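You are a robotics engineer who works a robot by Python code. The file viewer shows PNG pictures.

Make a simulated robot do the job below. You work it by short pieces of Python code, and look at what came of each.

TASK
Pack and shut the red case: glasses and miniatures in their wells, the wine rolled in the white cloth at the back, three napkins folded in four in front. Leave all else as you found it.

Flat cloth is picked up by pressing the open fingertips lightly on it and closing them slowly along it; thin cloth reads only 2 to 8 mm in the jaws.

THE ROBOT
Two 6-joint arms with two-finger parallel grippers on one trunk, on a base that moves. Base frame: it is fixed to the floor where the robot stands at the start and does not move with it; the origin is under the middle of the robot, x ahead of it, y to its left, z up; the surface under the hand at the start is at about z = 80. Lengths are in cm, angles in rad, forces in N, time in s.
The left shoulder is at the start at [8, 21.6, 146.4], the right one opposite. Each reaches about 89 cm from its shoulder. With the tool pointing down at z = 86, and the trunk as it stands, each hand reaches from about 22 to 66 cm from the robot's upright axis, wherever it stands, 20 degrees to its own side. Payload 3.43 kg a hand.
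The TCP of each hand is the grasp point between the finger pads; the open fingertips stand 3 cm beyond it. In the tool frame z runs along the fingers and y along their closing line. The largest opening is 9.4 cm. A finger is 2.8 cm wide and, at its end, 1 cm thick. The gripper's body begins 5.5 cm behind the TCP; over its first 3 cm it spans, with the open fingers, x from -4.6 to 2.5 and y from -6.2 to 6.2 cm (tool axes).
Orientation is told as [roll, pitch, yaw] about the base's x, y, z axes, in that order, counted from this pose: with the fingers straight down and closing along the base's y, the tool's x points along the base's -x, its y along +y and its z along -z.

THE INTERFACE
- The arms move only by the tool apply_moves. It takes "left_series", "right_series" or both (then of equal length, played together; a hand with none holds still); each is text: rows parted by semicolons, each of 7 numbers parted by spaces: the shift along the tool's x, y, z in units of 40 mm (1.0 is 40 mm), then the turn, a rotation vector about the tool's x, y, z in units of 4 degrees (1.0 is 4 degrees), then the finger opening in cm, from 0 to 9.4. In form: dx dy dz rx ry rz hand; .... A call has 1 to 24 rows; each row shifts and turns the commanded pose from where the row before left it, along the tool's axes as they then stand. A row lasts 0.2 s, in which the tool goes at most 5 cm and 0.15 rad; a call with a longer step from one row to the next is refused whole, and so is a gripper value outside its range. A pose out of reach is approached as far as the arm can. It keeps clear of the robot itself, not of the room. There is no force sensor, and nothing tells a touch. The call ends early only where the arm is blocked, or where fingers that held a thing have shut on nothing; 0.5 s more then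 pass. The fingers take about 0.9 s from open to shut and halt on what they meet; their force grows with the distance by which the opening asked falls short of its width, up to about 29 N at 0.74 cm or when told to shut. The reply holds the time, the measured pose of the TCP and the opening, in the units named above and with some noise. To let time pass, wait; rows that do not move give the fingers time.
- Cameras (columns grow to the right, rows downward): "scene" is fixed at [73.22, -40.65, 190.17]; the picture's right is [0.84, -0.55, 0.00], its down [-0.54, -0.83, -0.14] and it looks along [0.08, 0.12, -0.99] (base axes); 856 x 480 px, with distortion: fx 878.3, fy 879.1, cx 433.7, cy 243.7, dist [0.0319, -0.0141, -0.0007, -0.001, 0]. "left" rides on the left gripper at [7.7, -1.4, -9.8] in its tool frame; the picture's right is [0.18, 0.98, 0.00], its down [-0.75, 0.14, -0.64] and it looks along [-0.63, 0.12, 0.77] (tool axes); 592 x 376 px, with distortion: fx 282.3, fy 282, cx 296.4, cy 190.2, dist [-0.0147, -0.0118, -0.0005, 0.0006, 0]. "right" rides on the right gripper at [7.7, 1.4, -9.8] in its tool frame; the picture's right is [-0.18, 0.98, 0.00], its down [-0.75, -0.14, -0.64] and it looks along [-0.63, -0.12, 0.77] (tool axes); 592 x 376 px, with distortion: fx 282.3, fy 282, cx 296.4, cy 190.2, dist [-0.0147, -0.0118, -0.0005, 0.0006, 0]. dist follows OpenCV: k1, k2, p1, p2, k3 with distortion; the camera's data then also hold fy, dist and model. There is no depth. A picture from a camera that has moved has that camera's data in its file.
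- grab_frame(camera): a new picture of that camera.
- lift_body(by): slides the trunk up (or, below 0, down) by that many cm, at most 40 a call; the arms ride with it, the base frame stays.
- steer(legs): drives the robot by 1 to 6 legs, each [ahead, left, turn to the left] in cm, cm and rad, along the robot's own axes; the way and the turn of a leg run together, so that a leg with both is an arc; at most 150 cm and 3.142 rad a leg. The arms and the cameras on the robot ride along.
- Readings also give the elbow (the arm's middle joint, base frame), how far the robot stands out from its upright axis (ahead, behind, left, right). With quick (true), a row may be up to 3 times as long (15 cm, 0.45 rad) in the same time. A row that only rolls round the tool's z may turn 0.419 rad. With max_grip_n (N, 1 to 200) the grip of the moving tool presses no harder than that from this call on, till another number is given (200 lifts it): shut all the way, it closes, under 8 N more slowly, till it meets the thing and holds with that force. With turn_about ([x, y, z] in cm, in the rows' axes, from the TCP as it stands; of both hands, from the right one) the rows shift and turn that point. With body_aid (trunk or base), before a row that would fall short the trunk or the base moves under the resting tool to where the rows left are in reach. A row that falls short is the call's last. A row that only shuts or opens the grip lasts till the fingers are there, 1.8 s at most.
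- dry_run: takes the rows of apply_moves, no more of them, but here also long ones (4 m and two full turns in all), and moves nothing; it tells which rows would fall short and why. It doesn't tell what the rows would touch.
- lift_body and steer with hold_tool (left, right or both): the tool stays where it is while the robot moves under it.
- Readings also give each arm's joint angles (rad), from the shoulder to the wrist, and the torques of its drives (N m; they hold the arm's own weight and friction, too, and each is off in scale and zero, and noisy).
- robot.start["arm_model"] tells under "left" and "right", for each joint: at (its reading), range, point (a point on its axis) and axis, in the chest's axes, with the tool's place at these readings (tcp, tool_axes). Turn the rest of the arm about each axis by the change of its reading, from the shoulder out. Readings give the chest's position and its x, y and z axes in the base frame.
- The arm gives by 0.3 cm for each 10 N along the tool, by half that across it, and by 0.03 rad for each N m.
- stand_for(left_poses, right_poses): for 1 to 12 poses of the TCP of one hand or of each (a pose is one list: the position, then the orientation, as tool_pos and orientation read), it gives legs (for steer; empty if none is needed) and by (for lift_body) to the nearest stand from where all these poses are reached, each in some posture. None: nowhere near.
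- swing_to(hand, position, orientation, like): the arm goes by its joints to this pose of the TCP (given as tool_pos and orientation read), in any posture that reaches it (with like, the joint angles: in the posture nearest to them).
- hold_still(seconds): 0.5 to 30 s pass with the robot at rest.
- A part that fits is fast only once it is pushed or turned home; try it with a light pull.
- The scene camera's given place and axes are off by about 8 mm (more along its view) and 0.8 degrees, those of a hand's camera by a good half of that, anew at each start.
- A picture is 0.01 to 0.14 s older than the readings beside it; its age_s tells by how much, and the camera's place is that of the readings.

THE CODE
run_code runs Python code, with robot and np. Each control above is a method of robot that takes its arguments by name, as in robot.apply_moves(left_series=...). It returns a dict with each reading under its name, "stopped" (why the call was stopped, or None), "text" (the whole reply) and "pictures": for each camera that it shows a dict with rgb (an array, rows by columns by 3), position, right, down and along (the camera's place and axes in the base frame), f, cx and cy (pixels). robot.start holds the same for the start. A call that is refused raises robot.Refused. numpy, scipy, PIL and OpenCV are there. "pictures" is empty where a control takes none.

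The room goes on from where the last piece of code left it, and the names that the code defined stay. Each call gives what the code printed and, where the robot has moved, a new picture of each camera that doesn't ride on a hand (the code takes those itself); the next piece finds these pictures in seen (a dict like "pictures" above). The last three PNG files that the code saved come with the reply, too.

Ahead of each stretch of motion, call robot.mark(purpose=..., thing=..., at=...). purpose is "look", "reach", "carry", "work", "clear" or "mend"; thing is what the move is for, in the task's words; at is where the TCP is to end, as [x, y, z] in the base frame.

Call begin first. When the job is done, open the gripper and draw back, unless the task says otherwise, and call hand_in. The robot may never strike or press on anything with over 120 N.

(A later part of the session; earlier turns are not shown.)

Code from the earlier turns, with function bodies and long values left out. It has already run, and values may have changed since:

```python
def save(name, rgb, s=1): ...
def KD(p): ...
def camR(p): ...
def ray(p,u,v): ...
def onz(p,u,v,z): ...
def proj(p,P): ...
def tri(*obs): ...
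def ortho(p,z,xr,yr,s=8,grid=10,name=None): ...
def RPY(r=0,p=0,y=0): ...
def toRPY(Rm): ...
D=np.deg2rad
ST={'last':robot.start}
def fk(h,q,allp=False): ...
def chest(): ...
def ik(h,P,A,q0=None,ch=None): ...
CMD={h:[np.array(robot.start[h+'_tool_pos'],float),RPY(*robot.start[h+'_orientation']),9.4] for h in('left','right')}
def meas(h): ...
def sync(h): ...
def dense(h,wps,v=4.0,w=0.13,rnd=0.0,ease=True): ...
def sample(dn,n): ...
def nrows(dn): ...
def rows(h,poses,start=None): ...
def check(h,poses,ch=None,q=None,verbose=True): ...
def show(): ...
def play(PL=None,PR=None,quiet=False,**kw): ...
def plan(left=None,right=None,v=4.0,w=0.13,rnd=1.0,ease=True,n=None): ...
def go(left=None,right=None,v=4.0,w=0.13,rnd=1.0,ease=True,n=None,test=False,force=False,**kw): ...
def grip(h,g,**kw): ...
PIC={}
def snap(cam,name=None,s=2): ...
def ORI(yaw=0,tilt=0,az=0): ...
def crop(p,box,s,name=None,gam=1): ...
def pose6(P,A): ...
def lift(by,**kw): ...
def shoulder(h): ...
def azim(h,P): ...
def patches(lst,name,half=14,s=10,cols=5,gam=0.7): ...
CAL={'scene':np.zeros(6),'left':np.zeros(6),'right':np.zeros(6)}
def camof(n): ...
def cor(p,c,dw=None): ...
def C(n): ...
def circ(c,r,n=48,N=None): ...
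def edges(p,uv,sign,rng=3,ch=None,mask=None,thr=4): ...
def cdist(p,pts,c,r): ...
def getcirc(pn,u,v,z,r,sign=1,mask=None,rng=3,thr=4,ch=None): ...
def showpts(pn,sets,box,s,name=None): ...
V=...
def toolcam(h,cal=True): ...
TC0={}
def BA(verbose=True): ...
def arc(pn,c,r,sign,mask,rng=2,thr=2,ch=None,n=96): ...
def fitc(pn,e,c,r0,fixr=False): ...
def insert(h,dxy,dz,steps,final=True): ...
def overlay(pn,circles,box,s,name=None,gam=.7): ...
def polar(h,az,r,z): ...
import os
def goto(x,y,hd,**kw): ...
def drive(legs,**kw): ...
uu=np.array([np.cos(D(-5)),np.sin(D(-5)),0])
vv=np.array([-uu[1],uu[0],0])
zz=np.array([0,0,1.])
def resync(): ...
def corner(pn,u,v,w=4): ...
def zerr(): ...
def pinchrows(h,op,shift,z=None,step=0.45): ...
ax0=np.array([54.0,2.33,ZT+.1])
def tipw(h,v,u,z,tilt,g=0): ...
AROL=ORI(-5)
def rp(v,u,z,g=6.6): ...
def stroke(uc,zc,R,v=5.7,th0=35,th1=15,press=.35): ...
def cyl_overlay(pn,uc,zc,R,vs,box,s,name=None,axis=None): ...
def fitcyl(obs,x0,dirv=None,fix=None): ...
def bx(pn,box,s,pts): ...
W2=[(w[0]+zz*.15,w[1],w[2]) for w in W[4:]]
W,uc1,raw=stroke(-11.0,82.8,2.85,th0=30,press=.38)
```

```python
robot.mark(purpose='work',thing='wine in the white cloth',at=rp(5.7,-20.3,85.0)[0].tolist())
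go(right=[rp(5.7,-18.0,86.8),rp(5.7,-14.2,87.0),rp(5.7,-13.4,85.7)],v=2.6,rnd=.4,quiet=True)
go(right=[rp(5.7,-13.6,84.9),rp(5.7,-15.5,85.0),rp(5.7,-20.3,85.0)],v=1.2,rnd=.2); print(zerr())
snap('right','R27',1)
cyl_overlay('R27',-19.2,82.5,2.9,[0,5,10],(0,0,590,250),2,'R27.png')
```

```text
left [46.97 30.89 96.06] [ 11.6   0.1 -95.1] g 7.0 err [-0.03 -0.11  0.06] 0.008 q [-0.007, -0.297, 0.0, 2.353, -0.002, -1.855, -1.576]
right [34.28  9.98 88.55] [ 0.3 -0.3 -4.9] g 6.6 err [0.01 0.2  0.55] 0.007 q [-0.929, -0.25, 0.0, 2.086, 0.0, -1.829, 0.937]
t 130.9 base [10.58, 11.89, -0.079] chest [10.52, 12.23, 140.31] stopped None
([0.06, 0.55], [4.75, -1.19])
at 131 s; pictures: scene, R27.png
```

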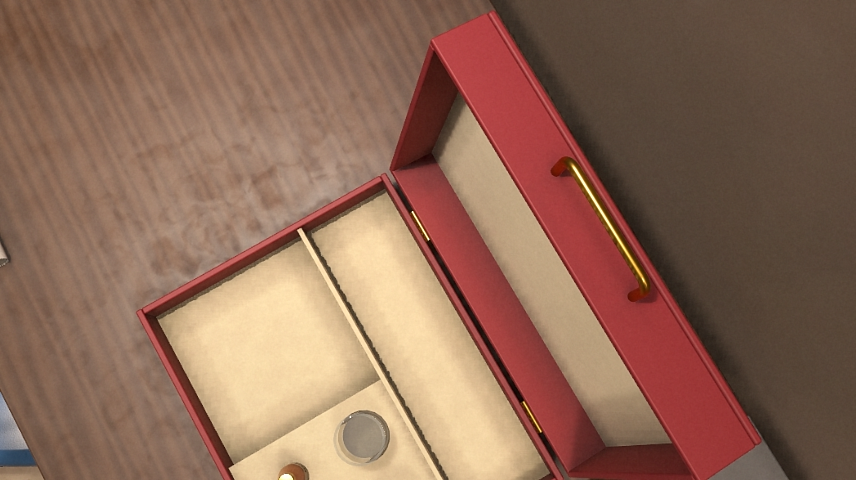

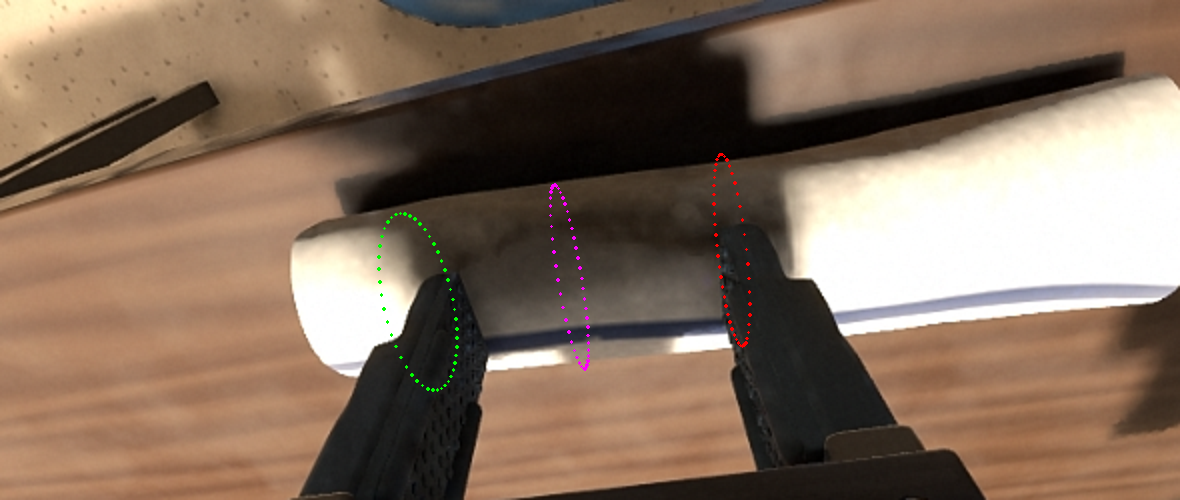

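```python
AG=ORI(85); Gr=np.r_[(ax0+vv*7.0+uu*-19.3)[:2],84.0]
robot.mark(purpose='reach',thing='wine in the white cloth',at=Gr.tolist())
P=CMD['right'][0]
go(right=[(P+zz*1.6,AROL,6.8),(Gr+zz*6.8,ORI(75),8.6),(Gr+zz*5.6,AG,8.6)],v=2.0,w=.145,rnd=.3,quiet=True)
snap('right','R28',1)
cyl_overlay('R28',-19.3,82.6,2.9,[0,5,10],(100,0,500,250),3,'R28.png')
```

```text
at 134 s; pictures: scene, R28.png
```

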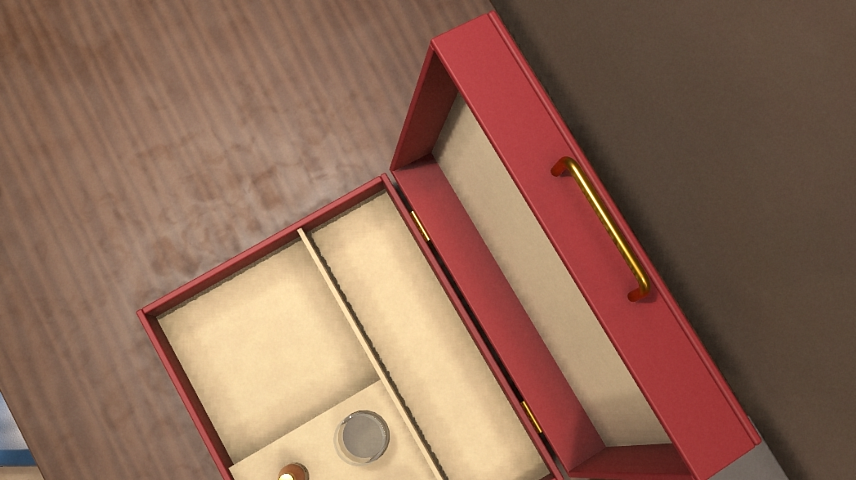

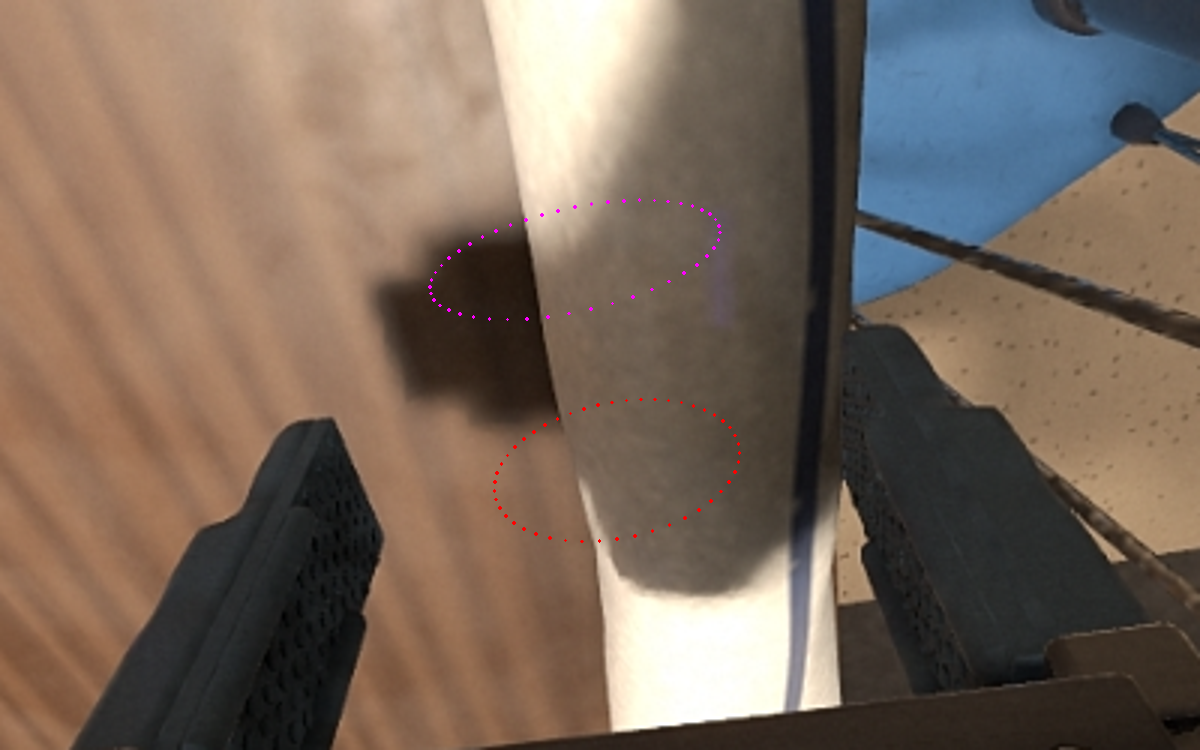

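```python
snap('right','R29',1)
cyl_overlay('R29',-21.6,82.6,3.0,[0,5,10],(100,0,500,250),3,'R29.png')
```

```text
at 134 s; pictures: R29.png
```

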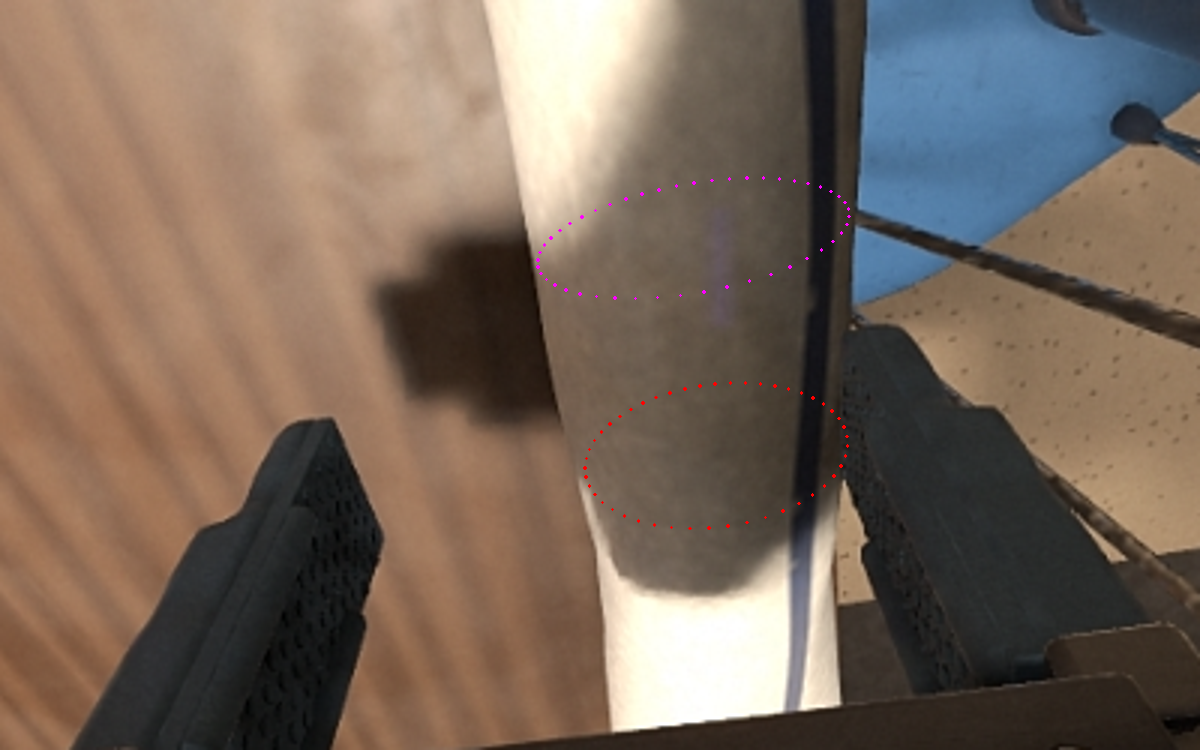

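```python
Gr=np.r_[(ax0+vv*7.0+uu*-21.6)[:2],84.1]; AG=ORI(85,6,-5); Gr=Gr-uu*.15
robot.mark(purpose='reach',thing='wine in the white cloth',at=Gr.tolist())
go(right=[(Gr+zz*5.2-uu*.3,AG,9.2),(Gr,AG,9.0)],v=2.0,rnd=.3,quiet=True)
P=CMD['right'][0]
play(None,[(P,AG,g) for g in(8,7,6,5,0)],max_grip_n=200)
snap('right','R30',1)
robot.mark(purpose='carry',thing='wine in the white cloth',at=[74.8,-34.4,85])
go(right=[(P+zz*2+uu*.3,AG,0),(P+zz*7.5+uu*6,AG,0)],v=2.5,rnd=.5)
snap('right','R31',1); snap('left','L31',1)
```

```text
left [47.04 30.87 96.04] [ 11.6   0.1 -95.1] g 7.0 err [ 0.04 -0.13  0.04] 0.008 q [-0.007, -0.297, 0.0, 2.353, -0.002, -1.855, -1.576]
right [32.88 11.34 84.21] [-6.  -0.5 84.8] g 5.62 err [-0.06  0.14  0.11] 0.01 q [-1.072, -0.284, 0.0, 1.976, -0.089, -1.634, -0.492]
t 138.2 base [10.59, 11.89, -0.079] chest [10.63, 12.21, 140.3] stopped None
left [47.05 30.86 96.05] [ 11.6   0.1 -95.1] g 7.0 err [ 0.05 -0.14  0.05] 0.008 q [-0.007, -0.297, 0.0, 2.353, -0.002, -1.855, -1.576]
right [38.89 10.74 91.72] [-6.  -0.3 84.8] g 5.6 err [-0.03  0.06  0.12] 0.006 q [-0.885, -0.164, 0.0, 2.108, -0.082, -1.874, -0.698]
t 140.0 base [10.59, 11.89, -0.079] chest [10.64, 12.2, 140.3] stopped None
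at 140 s; pictures: scene, R30.png, R31.png, L31.png
```

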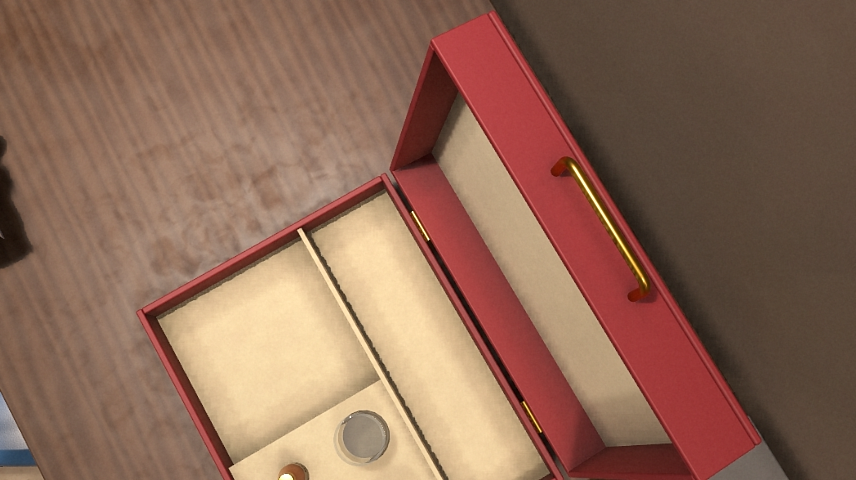

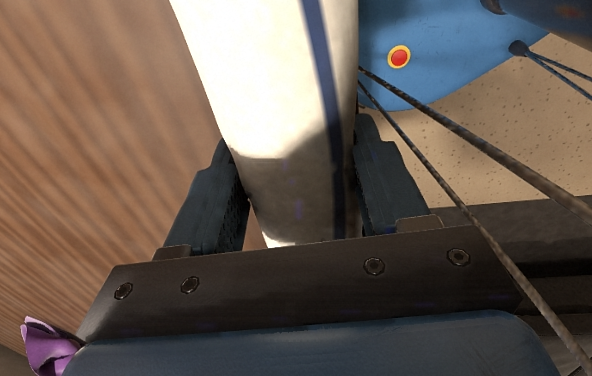

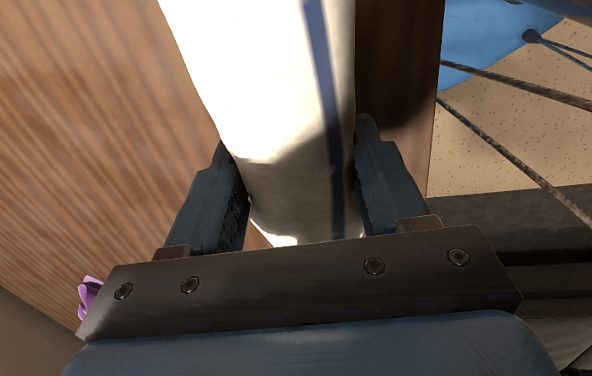

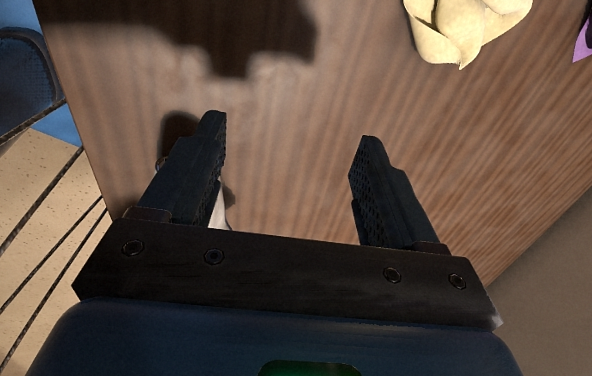

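```python
cu=np.array([np.cos(D(-3.43)),np.sin(D(-3.43)),0]); cv=np.array([-cu[1],cu[0],0]); FL=np.r_[V['xy_FL'],0]
def casept(u,v,z): return FL+cu*u+cv*v+zz*z
AP=ORI(86.6,10,-3.4); T=casept(27.3,-19,85.0)
rw=[((56,-5,93),ORI(85,7,-5),0),((70.5,-21,93),AP,0),(T+zz*7.3-cu*.3,AP,0)]
go(right=rw,v=3.6,rnd=1.2)
snap('right','R32',1); PIC['S32']=snap('scene')
ortho(C('S32'),89,(60,90),(-52,-10),22,5,'a.png')
```

```text
left [47.08 30.83 96.03] [ 11.6   0.1 -95.1] g 7.0 err [ 0.08 -0.17  0.03] 0.008 q [-0.007, -0.297, 0.0, 2.353, -0.002, -1.855, -1.576]
right [ 74.37 -34.96  92.2 ] [-9.8 -0.1 86.7] g 5.6 err [-0.07 -0.01 -0.1 ] 0.004 q [0.356, 0.759, 0.0, 0.799, 0.065, -1.4, -1.95]
t 144.2 base [10.59, 11.89, -0.079] chest [10.69, 12.15, 140.3] stopped None
at 144 s; pictures: scene, R32.png, a.png
```

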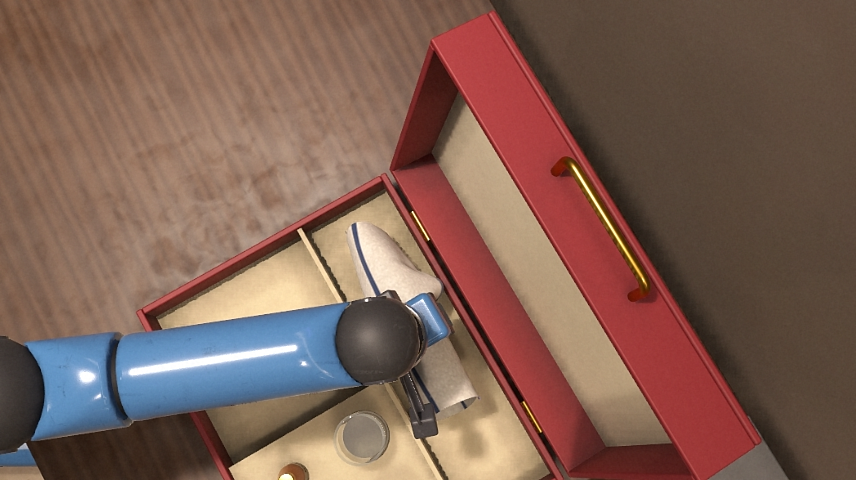

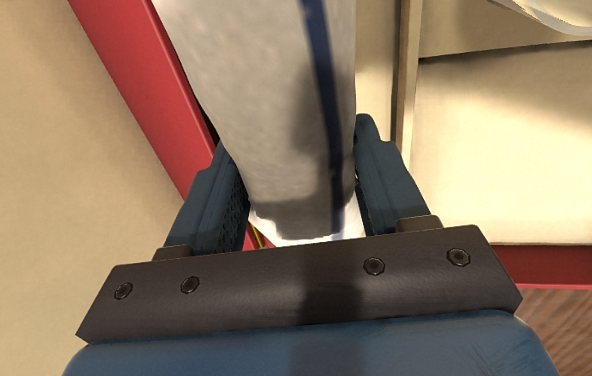

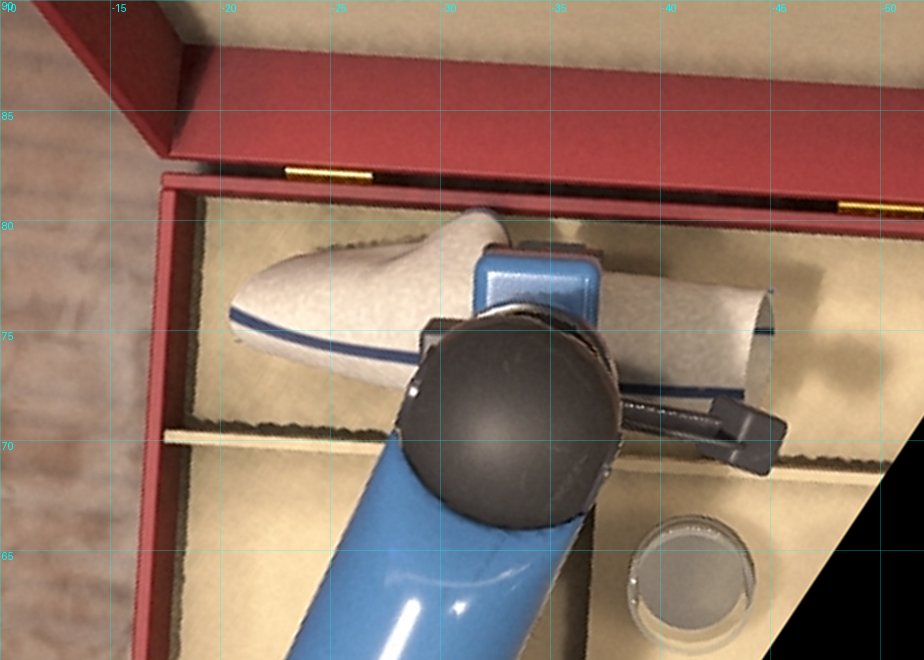

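```python
lift(-6); print(zerr())
P=CMD['right'][0]
go(right=[(np.r_[P[:2]+.15*cu[:2],85.0],AP,0)],v=.5,rnd=0); print(zerr())
snap('right','R33',1)
```

```text
left [47.09 30.83 90.15] [ 11.6   0.1 -95.1] g 7.0 err [0. 0. 0.] 0.0 q [-0.009, -0.295, 0.0, 2.354, -0.002, -1.857, -1.576]
right [ 74.35 -34.92  86.34] [-9.8 -0.3 86.6] g 5.6 err [0. 0. 0.] 0.0 q [0.356, 0.757, 0.0, 0.805, 0.068, -1.403, -1.95]
t 145.7 base [10.59, 11.89, -0.079] chest [10.66, 12.16, 134.33] stopped None
([0.0, 0.0], [5.23, 25.82])
left [46.95 30.91 90.16] [ 11.7   0.1 -95.1] g 7.0 err [-0.14  0.08  0.01] 0.002 q [-0.009, -0.295, 0.0, 2.353, -0.002, -1.855, -1.576]
right [ 74.41 -34.93  85.49] [-10.3   0.   86.6] g 5.6 err [-0.09 -0.    0.49] 0.005 q [0.356, 0.77, 0.0, 0.75, 0.066, -1.353, -1.953]
t 146.9 base [10.58, 11.89, -0.079] chest [10.43, 12.29, 134.35] stopped None
([0.01, 0.49], [4.49, 19.55])
at 147 s; pictures: scene, R33.png
```

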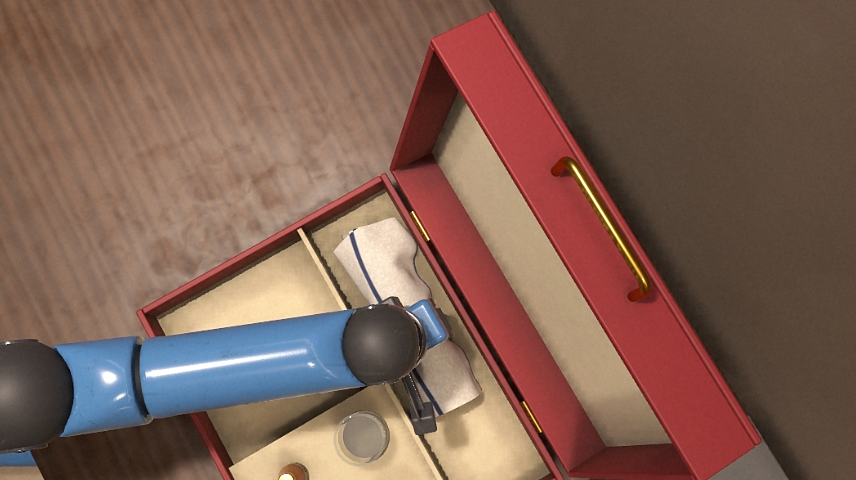

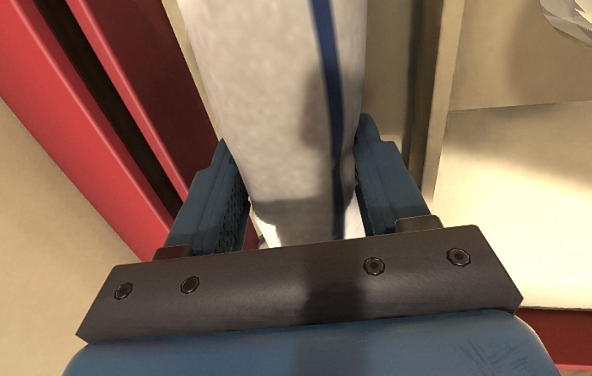

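```python
P=CMD['right'][0]
robot.mark(purpose='clear',thing='wine in the white cloth',at=[52,-18,100])
play(None,[(P+zz*z,AP,g) for z,g in((.2,6.0),(.4,6.6),(.45,6.8),(.5,6.8))],quiet=True)
go(right=[(P+zz*7-cu*.8,AP,6.8)],v=2.6,quiet=True)
snap('right','R34',1)
go(right=[((52,-14,101),ORI(20,28,-5),6.8)],v=4,w=.14)
PIC['S35']=snap('scene')
ortho(C('S35'),83,(64,86),(-52,-12),25,5,'a.png')
```

```text
left [47.07 30.86 90.08] [ 11.6   0.1 -95.1] g 7.0 err [-0.02  0.03 -0.07] 0.0 q [-0.007, -0.295, 0.0, 2.353, -0.002, -1.855, -1.576]
right [ 51.95 -13.92 100.89] [-13.  -25.2  23. ] g 6.8 err [-0.05  0.08 -0.11] 0.005 q [0.045, -0.061, 0.0, 2.468, 0.014, -1.915, -0.464]
t 152.0 base [10.59, 11.89, -0.079] chest [10.65, 12.17, 134.32] stopped None
at 152 s; pictures: scene, R34.png, a.png
```

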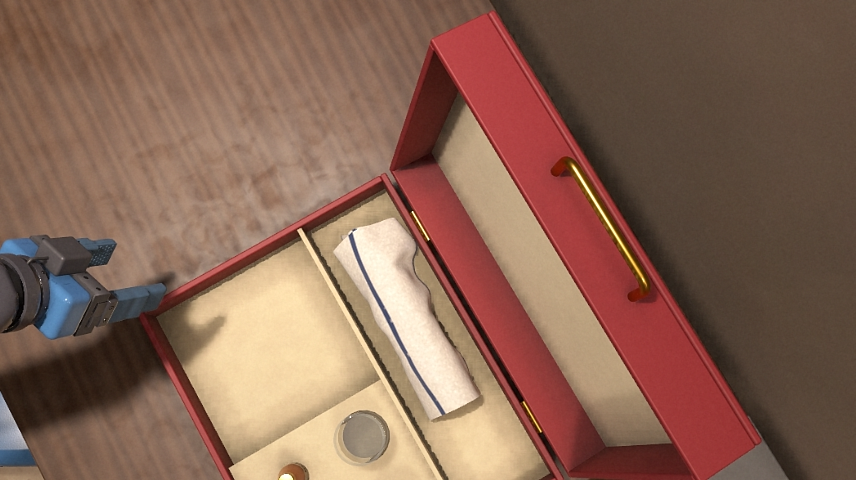

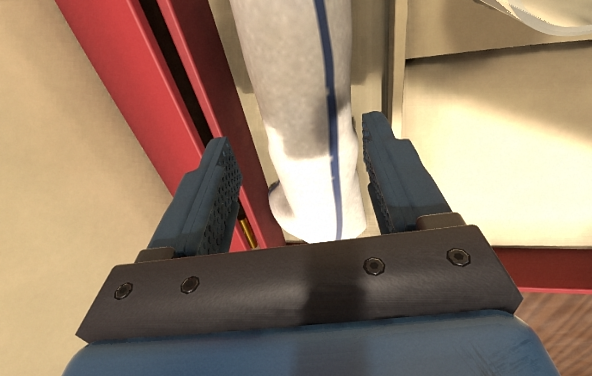

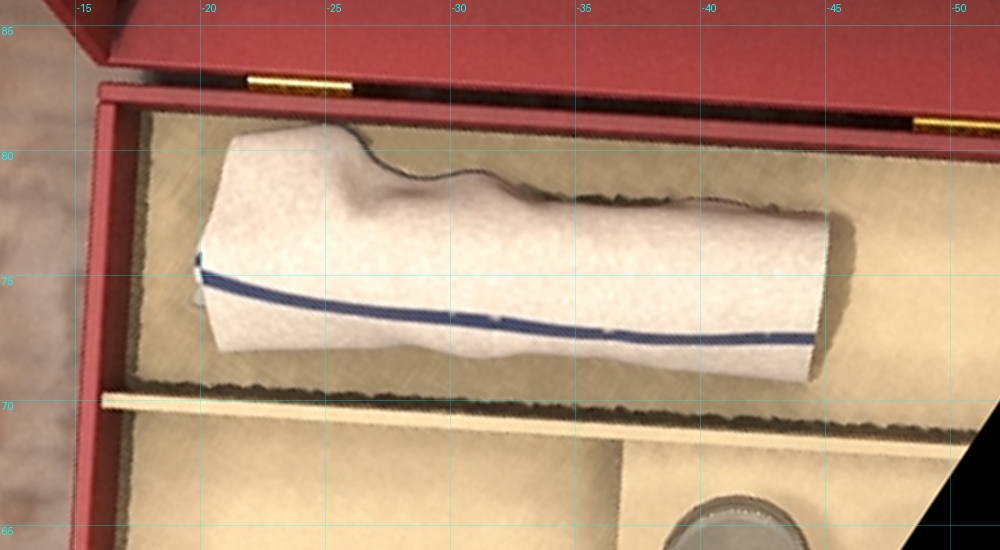

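```python
def viewpose(h,target,A,dist=34,px=(296,112)):
    tc=cor(TC0[h],CAL[h]); o,d=ray(tc,*px); return np.array(target,float)-A@(o+d*dist)
robot.mark(purpose='reach',thing='blue napkin',at=[42,54,90])
lift(16.3)
A=ORI(-110,14,50); P=viewpose('left',(43,55,81),A,36); print(P)
go(left=[(P,A,9.4)])
snap('left','L36',2)
ortho(C('L36'),81.5,(28,58),(38,72),30,5,'a.png')
```

```text
left [ 47.06  30.9  106.29] [ 11.6   0.1 -95.1] g 7.0 err [0. 0. 0.] 0.0 q [-0.005, -0.297, 0.0, 2.351, -0.002, -1.852, -1.578]
right [ 51.9  -13.9  117.13] [-12.9 -25.2  23.1] g 6.8 err [0. 0. 0.] 0.0 q [0.045, -0.063, 0.0, 2.466, 0.014, -1.913, -0.466]
t 154.5 base [10.59, 11.89, -0.079] chest [10.62, 12.18, 150.63] stopped None
[ 40.247463    57.565307   104.44861168]
left [ 43.79  43.51 105.48] [   9.3    6.3 -101.7] g 8.2 err [  3.54 -14.06   1.03] 0.187 q [0.497, -0.337, 0.0, 2.354, 0.007, -1.822, -2.203]
right [ 51.91 -13.88 117.16] [-12.9 -25.2  23.1] g 6.8 err [0.01 0.02 0.03] 0.0 q [0.045, -0.063, 0.0, 2.466, 0.014, -1.913, -0.466]
t 155.7 base [10.59, 11.89, -0.079] chest [10.63, 12.21, 150.64] stopped None
at 156 s; pictures: scene, L36.png, a.png
```

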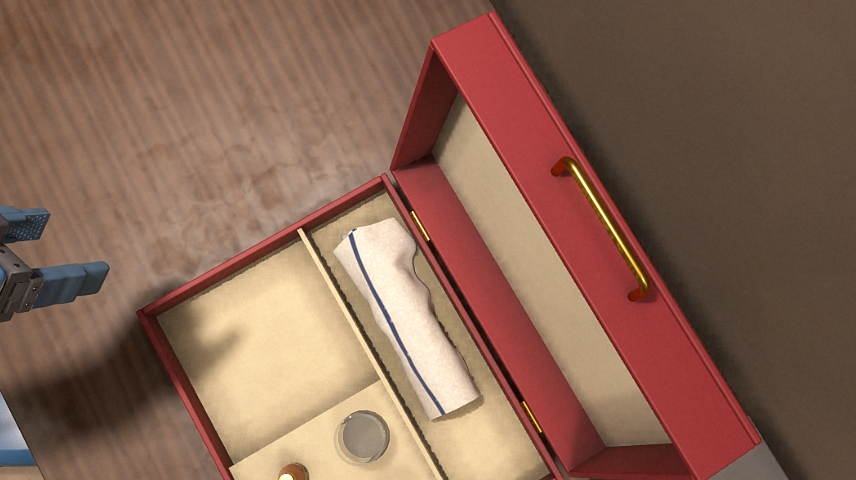

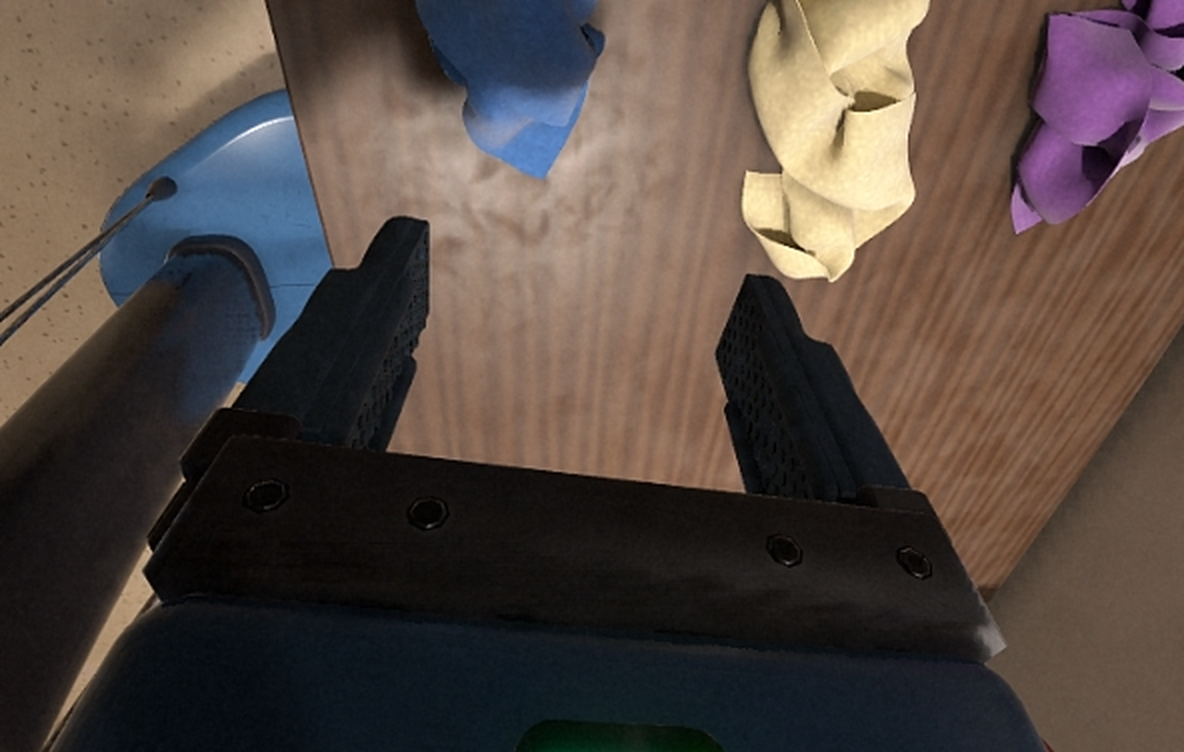

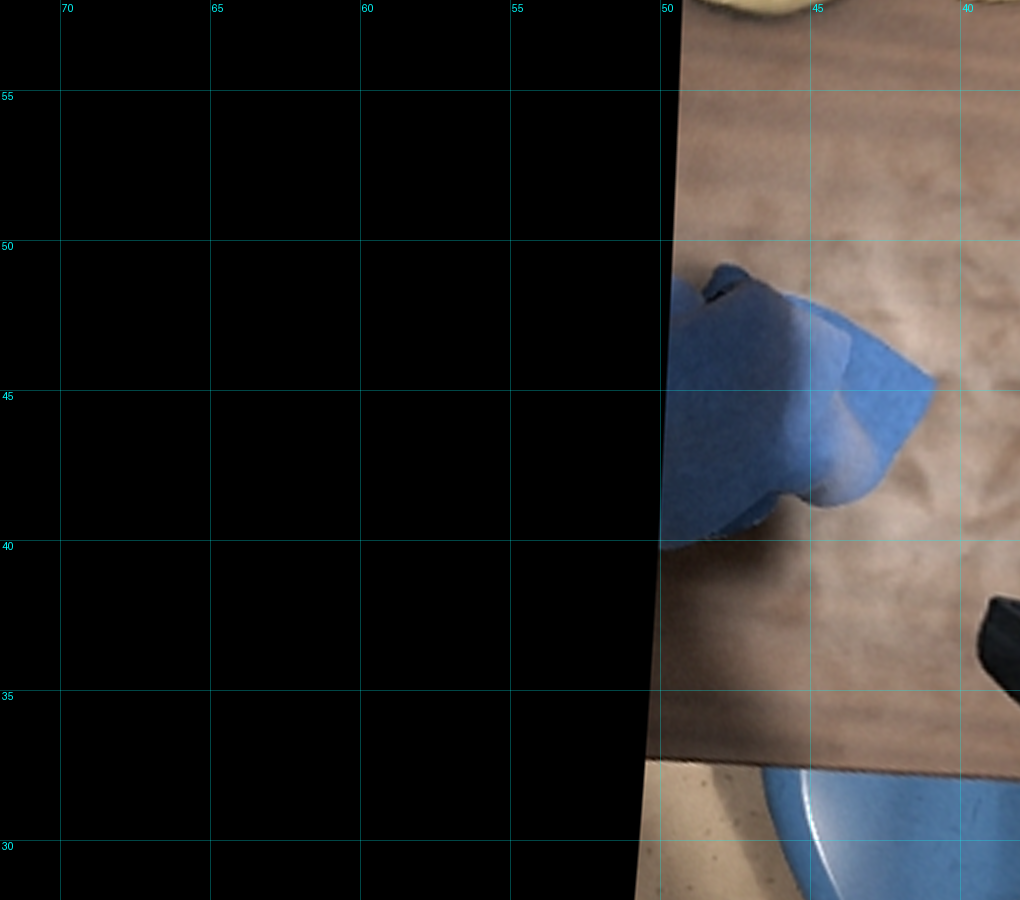

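```python
print(ST['last']['text'])
```

```text
clock: 155.7
left_tool_pos: [43.79, 43.51, 105.48]
left_orientation: [0.162, 0.11, -1.775]
left_grip_width: 8.2
left_joint angles: [0.497, -0.337, 0.0, 2.354, 0.007, -1.822, -2.203]
left_joint torques: [3.14, 2.97, 0.73, 6.67, 0.36, 0.43, 0.32]
left_elbow: [12.5, 29.6, 115.2]
left hand out of reach, approached as far as the arm can: row 4 (row 4: the arm would meet the robot's body; short by 1.0 cm and 0.017 rad)
right_tool_pos: [51.91, -13.88, 117.16]
right_orientation: [-0.225, -0.44, 0.403]
right_grip_width: 6.8
right_joint angles: [0.045, -0.063, 0.0, 2.466, 0.014, -1.913, -0.466]
right_joint torques: [-1.01, 7.22, -0.53, 5.9, 0.1, 0.6, 0.06]
right_elbow: [18.4, -10.1, 114.3]
left joints allow a turn about the tool's z of: [0.698, -5.061]
trunk travel left (down, up): [-83.8, 0.2]
robot x, y, heading: [10.59, 11.89, -0.079]
stands out: [47.0, 40.0, 43.0, 38.0]
chest position: [10.63, 12.21, 150.64]
chest axes: [[0.9971, -0.076, -0.0001], [0.076, 0.9971, -0.0002], [0.0001, 0.0002, 1.0]]
at 156 s; pictures: none, as the robot has not moved
```

```python
sync('left'); CMD['left'][2]=8.2
def dry(PL=None,PR=None):
    n=len(PL or PR); idx=np.unique(np.linspace(0,n-1,min(n,24)).round().astype(int)); args={}
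    for h,PP in(('left',PL),('right',PR)):
        if PP: args[h+'_series']='; '.join(rows(h,[PP[i] for i in idx]))
    return robot.dry_run(**args)['text']
def play(PL=None,PR=None,quiet=False,**kw):
    n=len(PL or PR); k=int(np.ceil(n/24)); cuts=np.linspace(0,n,k+1).astype(int)
    for a,b in zip(cuts[:-1],cuts[1:]):
        args={}
        for h,PP in(('left',PL),('right',PR)):
            if PP: args[h+'_series']='; '.join(rows(h,PP[a:b]))
        r=robot.apply_moves(**args,**kw); ST['last']=r
        for h,PP in(('left',PL),('right',PR)):
            if PP: CMD[h]=list(PP[b-1])
        if r['stopped'] or 'out of reach' in r['text']:
            print('STOPPED',r['stopped']); print(r['text']); show()
            for h in CMD: sync(h)
            raise RuntimeError('stopped')
    if not quiet: show()
    return r
A=ORI(-125,14,35); P=viewpose('left',(45,53,81),A,35); print(P)
PL,_=plan([(P,A,9.4)]); print(dry(PL))
A=ORI(-150,10,35); P=np.array([52,54,104.5])
PL,_=plan([((49,47,105),ORI(-115,12,20),9.4),(P,A,9.4)]); print(dry(PL))
```

```text
[ 43.02239401  55.94572628 103.4791347 ]
left hand would fall short: row 1, 2, 3, 4, 5 (row 1: the arm would meet the robot's body; short by 1.7 cm and 0.052 rad; another posture of the arm reaches the last pose; with body_aid the robot looks for a place from which the rows are in reach)
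left hand would fall short: row 7, 8 (row 7: joint 6 at its end (1 is at the shoulder); short by 1.3 cm and 0.105 rad; no clear posture reaches the last pose from here; it does with the base 10.0 cm ahead and 0.0 to the left; it does with the tool turned by [0.227, 0.122, 0.052] rad about the base axes; with body_aid the robot looks for a place from which the rows are in reach)
at 156 s; pictures: scene
```

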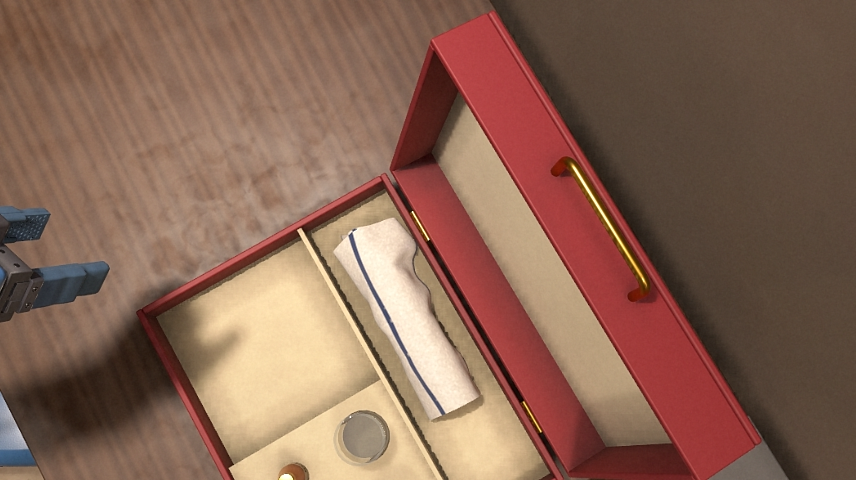

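```python
for P,A in [((47,50,98),ORI(-100,8,30)),((48,52,99),ORI(-105,8,40))]:
    PL,_=plan([(P,A,9.4)]); print(dry(PL))
def go(left=None,right=None,v=4.0,w=0.13,rnd=1.0,ease=True,n=None,test=False,**kw):
    PL,PR=plan(left,right,v,w,rnd,ease,n); t=dry(PL,PR)
    if test: print(len(PL or PR),'rows:',t); return 'fall short' not in t
    if 'fall short' in t: print(t); raise RuntimeError('unreachable')
    return play(PL,PR,**kw)
go(left=[((48,52,99),ORI(-105,8,40),9.4)])
snap('left','L37',2)
ortho(C('L37'),81.5,(32,56),(36,66),30,5,'a.png')
```

```text
every row is in reach
every row is in reach
left [47.99 52.03 99.06] [   4.6    6.6 -104.5] g 9.2 err [-0.01  0.03  0.06] 0.004 q [0.665, -0.124, 0.0, 1.972, -0.016, -1.71, -2.421]
right [ 51.93 -13.92 117.13] [-12.9 -25.2  23.1] g 6.8 err [ 0.03 -0.02  0.  ] 0.0 q [0.047, -0.063, 0.0, 2.466, 0.016, -1.913, -0.466]
t 157.0 base [10.59, 11.89, -0.079] chest [10.62, 12.19, 150.64] stopped None
at 157 s; pictures: scene, L37.png, a.png
```

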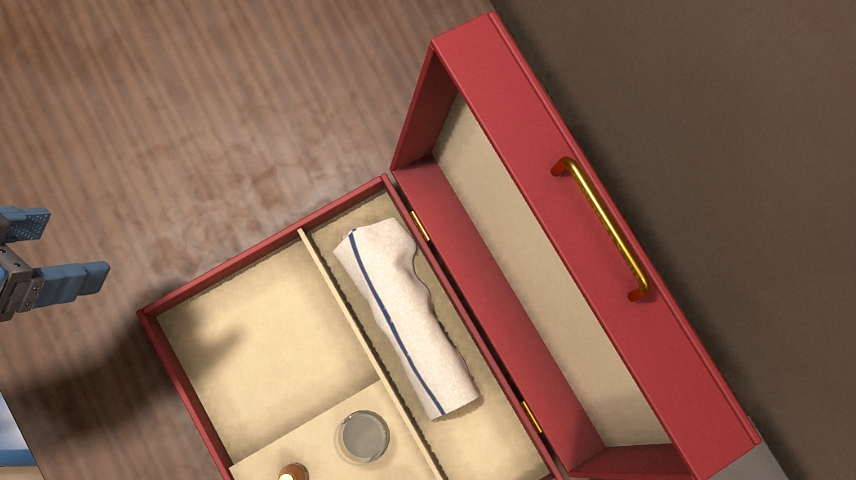

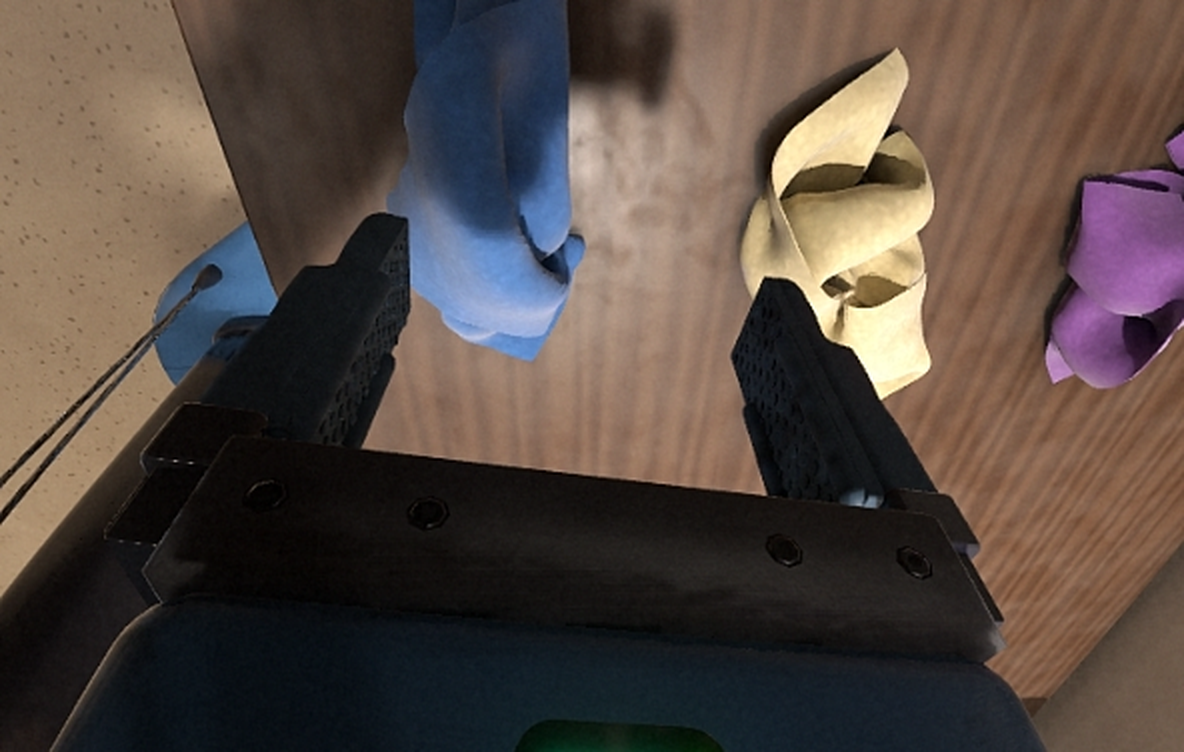

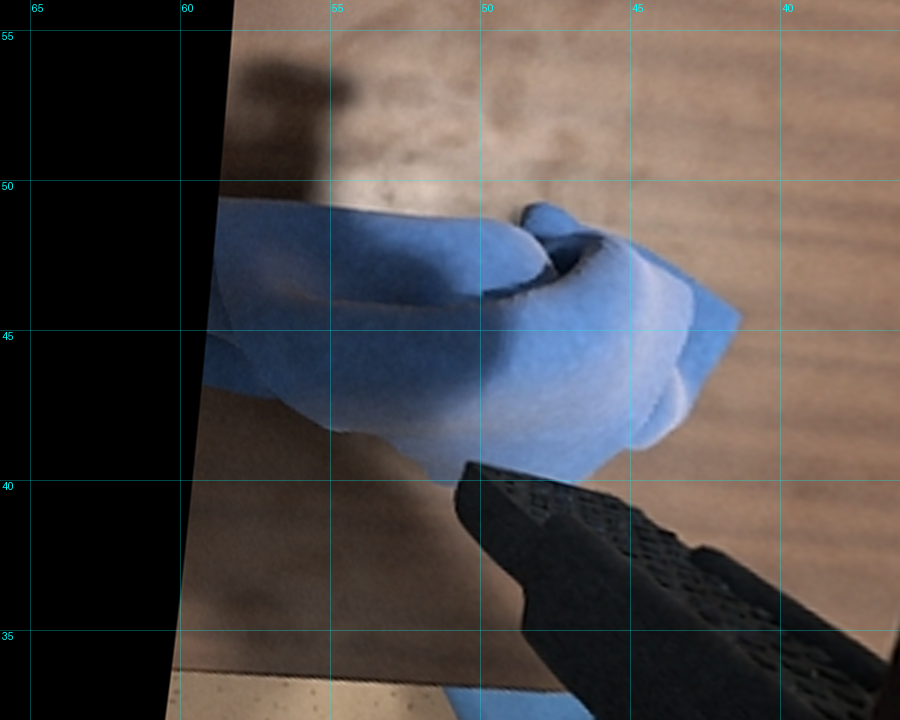

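```python
patches([('L36',272,89,'A'),('L37',265.5,180.5,'A'),('L36',274,66,'T'),('L37',272,168,'T')],'a.png',half=35,s=5,cols=4,gam=.8)
print(tri((C('L36'),272,89),(C('L37'),265.5,180.5)), tri((C('L36'),274,66),(C('L37'),272,168)))
print([onz(C('L36'),u,v,80.1).round(1) for u,v in[(272,89),(284,67),(250,80)]])
```

```text
(array([45.42408845, 40.46302886, 80.30188282]), [0.03, 0.03]) (array([46.12396172, 43.30908777, 82.06162692]), [0.4, 0.4])
[array([45.5, 40.4, 80.1]), array([47.1, 42.8, 80.1]), array([42.9, 41.7, 80.1])]
at 157 s; pictures: a.png
```

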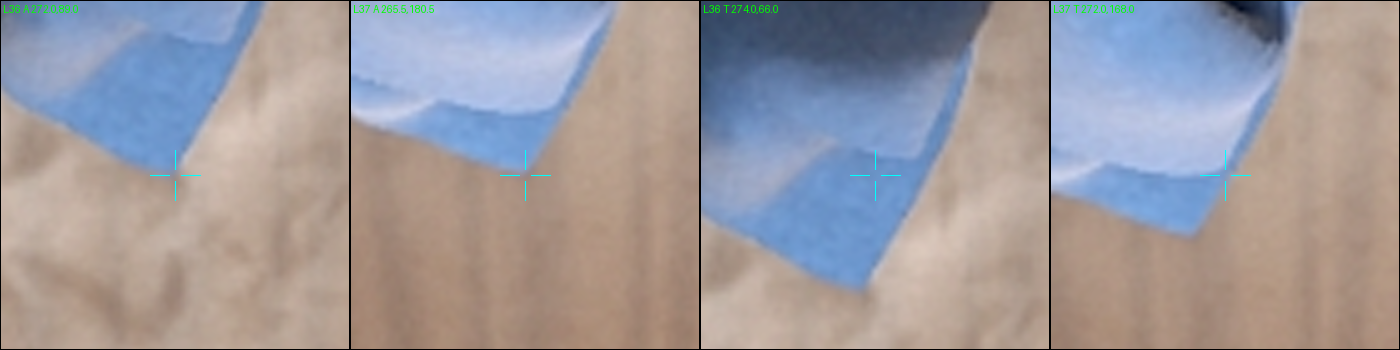

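```python
def dirv(a): return np.array([np.cos(D(a)),np.sin(D(a)),0])
def cornerpose(tip,bis,yaw,inner=2.4,op=3.6,lean=2.0):
    """bis: azimuth from the tip into the cloth"""
    A=ORI(yaw,lean,bis); c=np.r_[tip[:2],0]+dirv(bis)*(inner-op/2)
    return c-np.r_[3*A[:2,2],0],A
cA,AA=cornerpose([45.45,40.45],105,15)
robot.mark(purpose='reach',thing='blue napkin',at=(cA+zz*82.9).tolist())
go(left=[(cA+[3,0,93],ORI(-10,3,40),4.5),(cA+zz*86,AA,3.6)],w=.145,quiet=True); print(zerr())
snap('left','L38',1)
go(left=[(cA+zz*82.85,AA,3.6)],v=1.0,rnd=0); print(zerr())
snap('left','L39',1)
```

```text
([-0.04, 0.01], [5.48, 6.72])
left [45.25 40.96 83.08] [ 2.1  0.  15.3] g 3.68 err [-0.07  0.03  0.23] 0.006 q [0.353, -0.206, 0.0, 1.545, -0.038, -1.34, -0.002]
right [ 51.84 -13.96 117.15] [-12.9 -25.2  23.1] g 6.8 err [-0.06 -0.06  0.02] 0.0 q [0.047, -0.063, 0.0, 2.466, 0.016, -1.911, -0.466]
t 162.0 base [10.58, 11.89, -0.079] chest [10.51, 12.14, 150.65] stopped None
([0.23, 0.02], [4.59, 6.58])
at 162 s; pictures: scene, L38.png, L39.png
```

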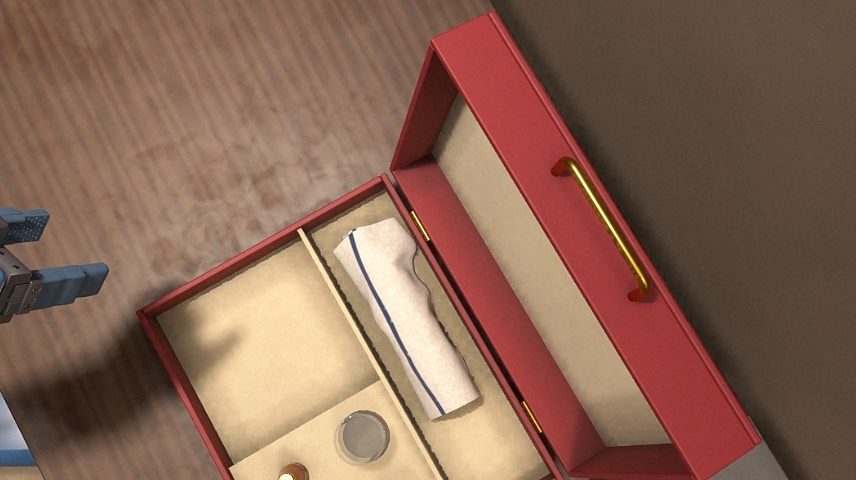

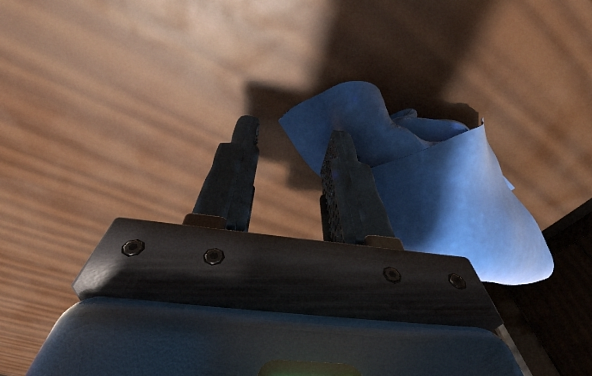

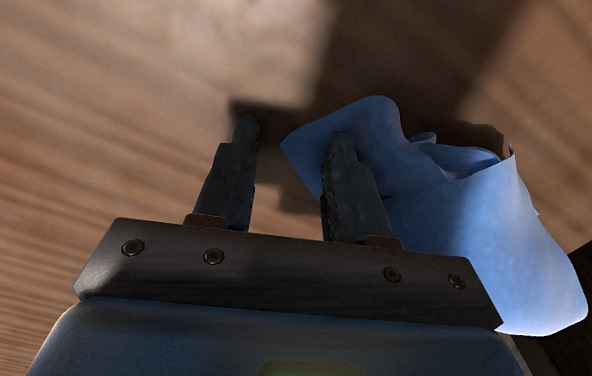

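```python
play(pinchrows('left',3.6,dirv(105)*0.6,82.8),None)
P=CMD['left'][0]
snap('left','L40',1)
robot.mark(purpose='work',thing='blue napkin',at=[58,14,126])
go(left=[(P+[0,-1,4],AA,0)],v=1.5)
snap('left','L41',1)
save('a.png',np.hstack([np.array(crop(PIC[n],(220,70,420,240),4,gam=.6)) for n in('L40','L41')])); os.remove('L40.png'); os.remove('L41.png')
```

```text
left [45.27 41.43 83.1 ] [ 2.4 -0.3 15.1] g 0.16 err [ 0.1  -0.08  0.3 ] 0.009 q [0.367, -0.206, 0.0, 1.546, -0.044, -1.335, -0.017]
right [ 51.87 -13.98 117.14] [-12.9 -25.2  23.1] g 6.8 err [-0.03 -0.08  0.01] 0.0 q [0.047, -0.063, 0.0, 2.466, 0.016, -1.913, -0.466]
t 165.3 base [10.59, 11.89, -0.079] chest [10.55, 12.12, 150.64] stopped None
left [45.11 40.48 86.78] [ 2.4 -0.1 15.1] g 0.16 err [-0.06 -0.03 -0.02] 0.008 q [0.332, -0.246, 0.0, 1.702, -0.042, -1.456, 0.012]
right [ 51.95 -13.92 117.15] [-13.  -25.2  23.1] g 6.8 err [ 0.05 -0.02  0.02] 0.002 q [0.047, -0.063, 0.0, 2.466, 0.016, -1.913, -0.466]
t 166.5 base [10.59, 11.89, -0.079] chest [10.65, 12.21, 150.63] stopped None
at 166 s; pictures: scene, a.png
```

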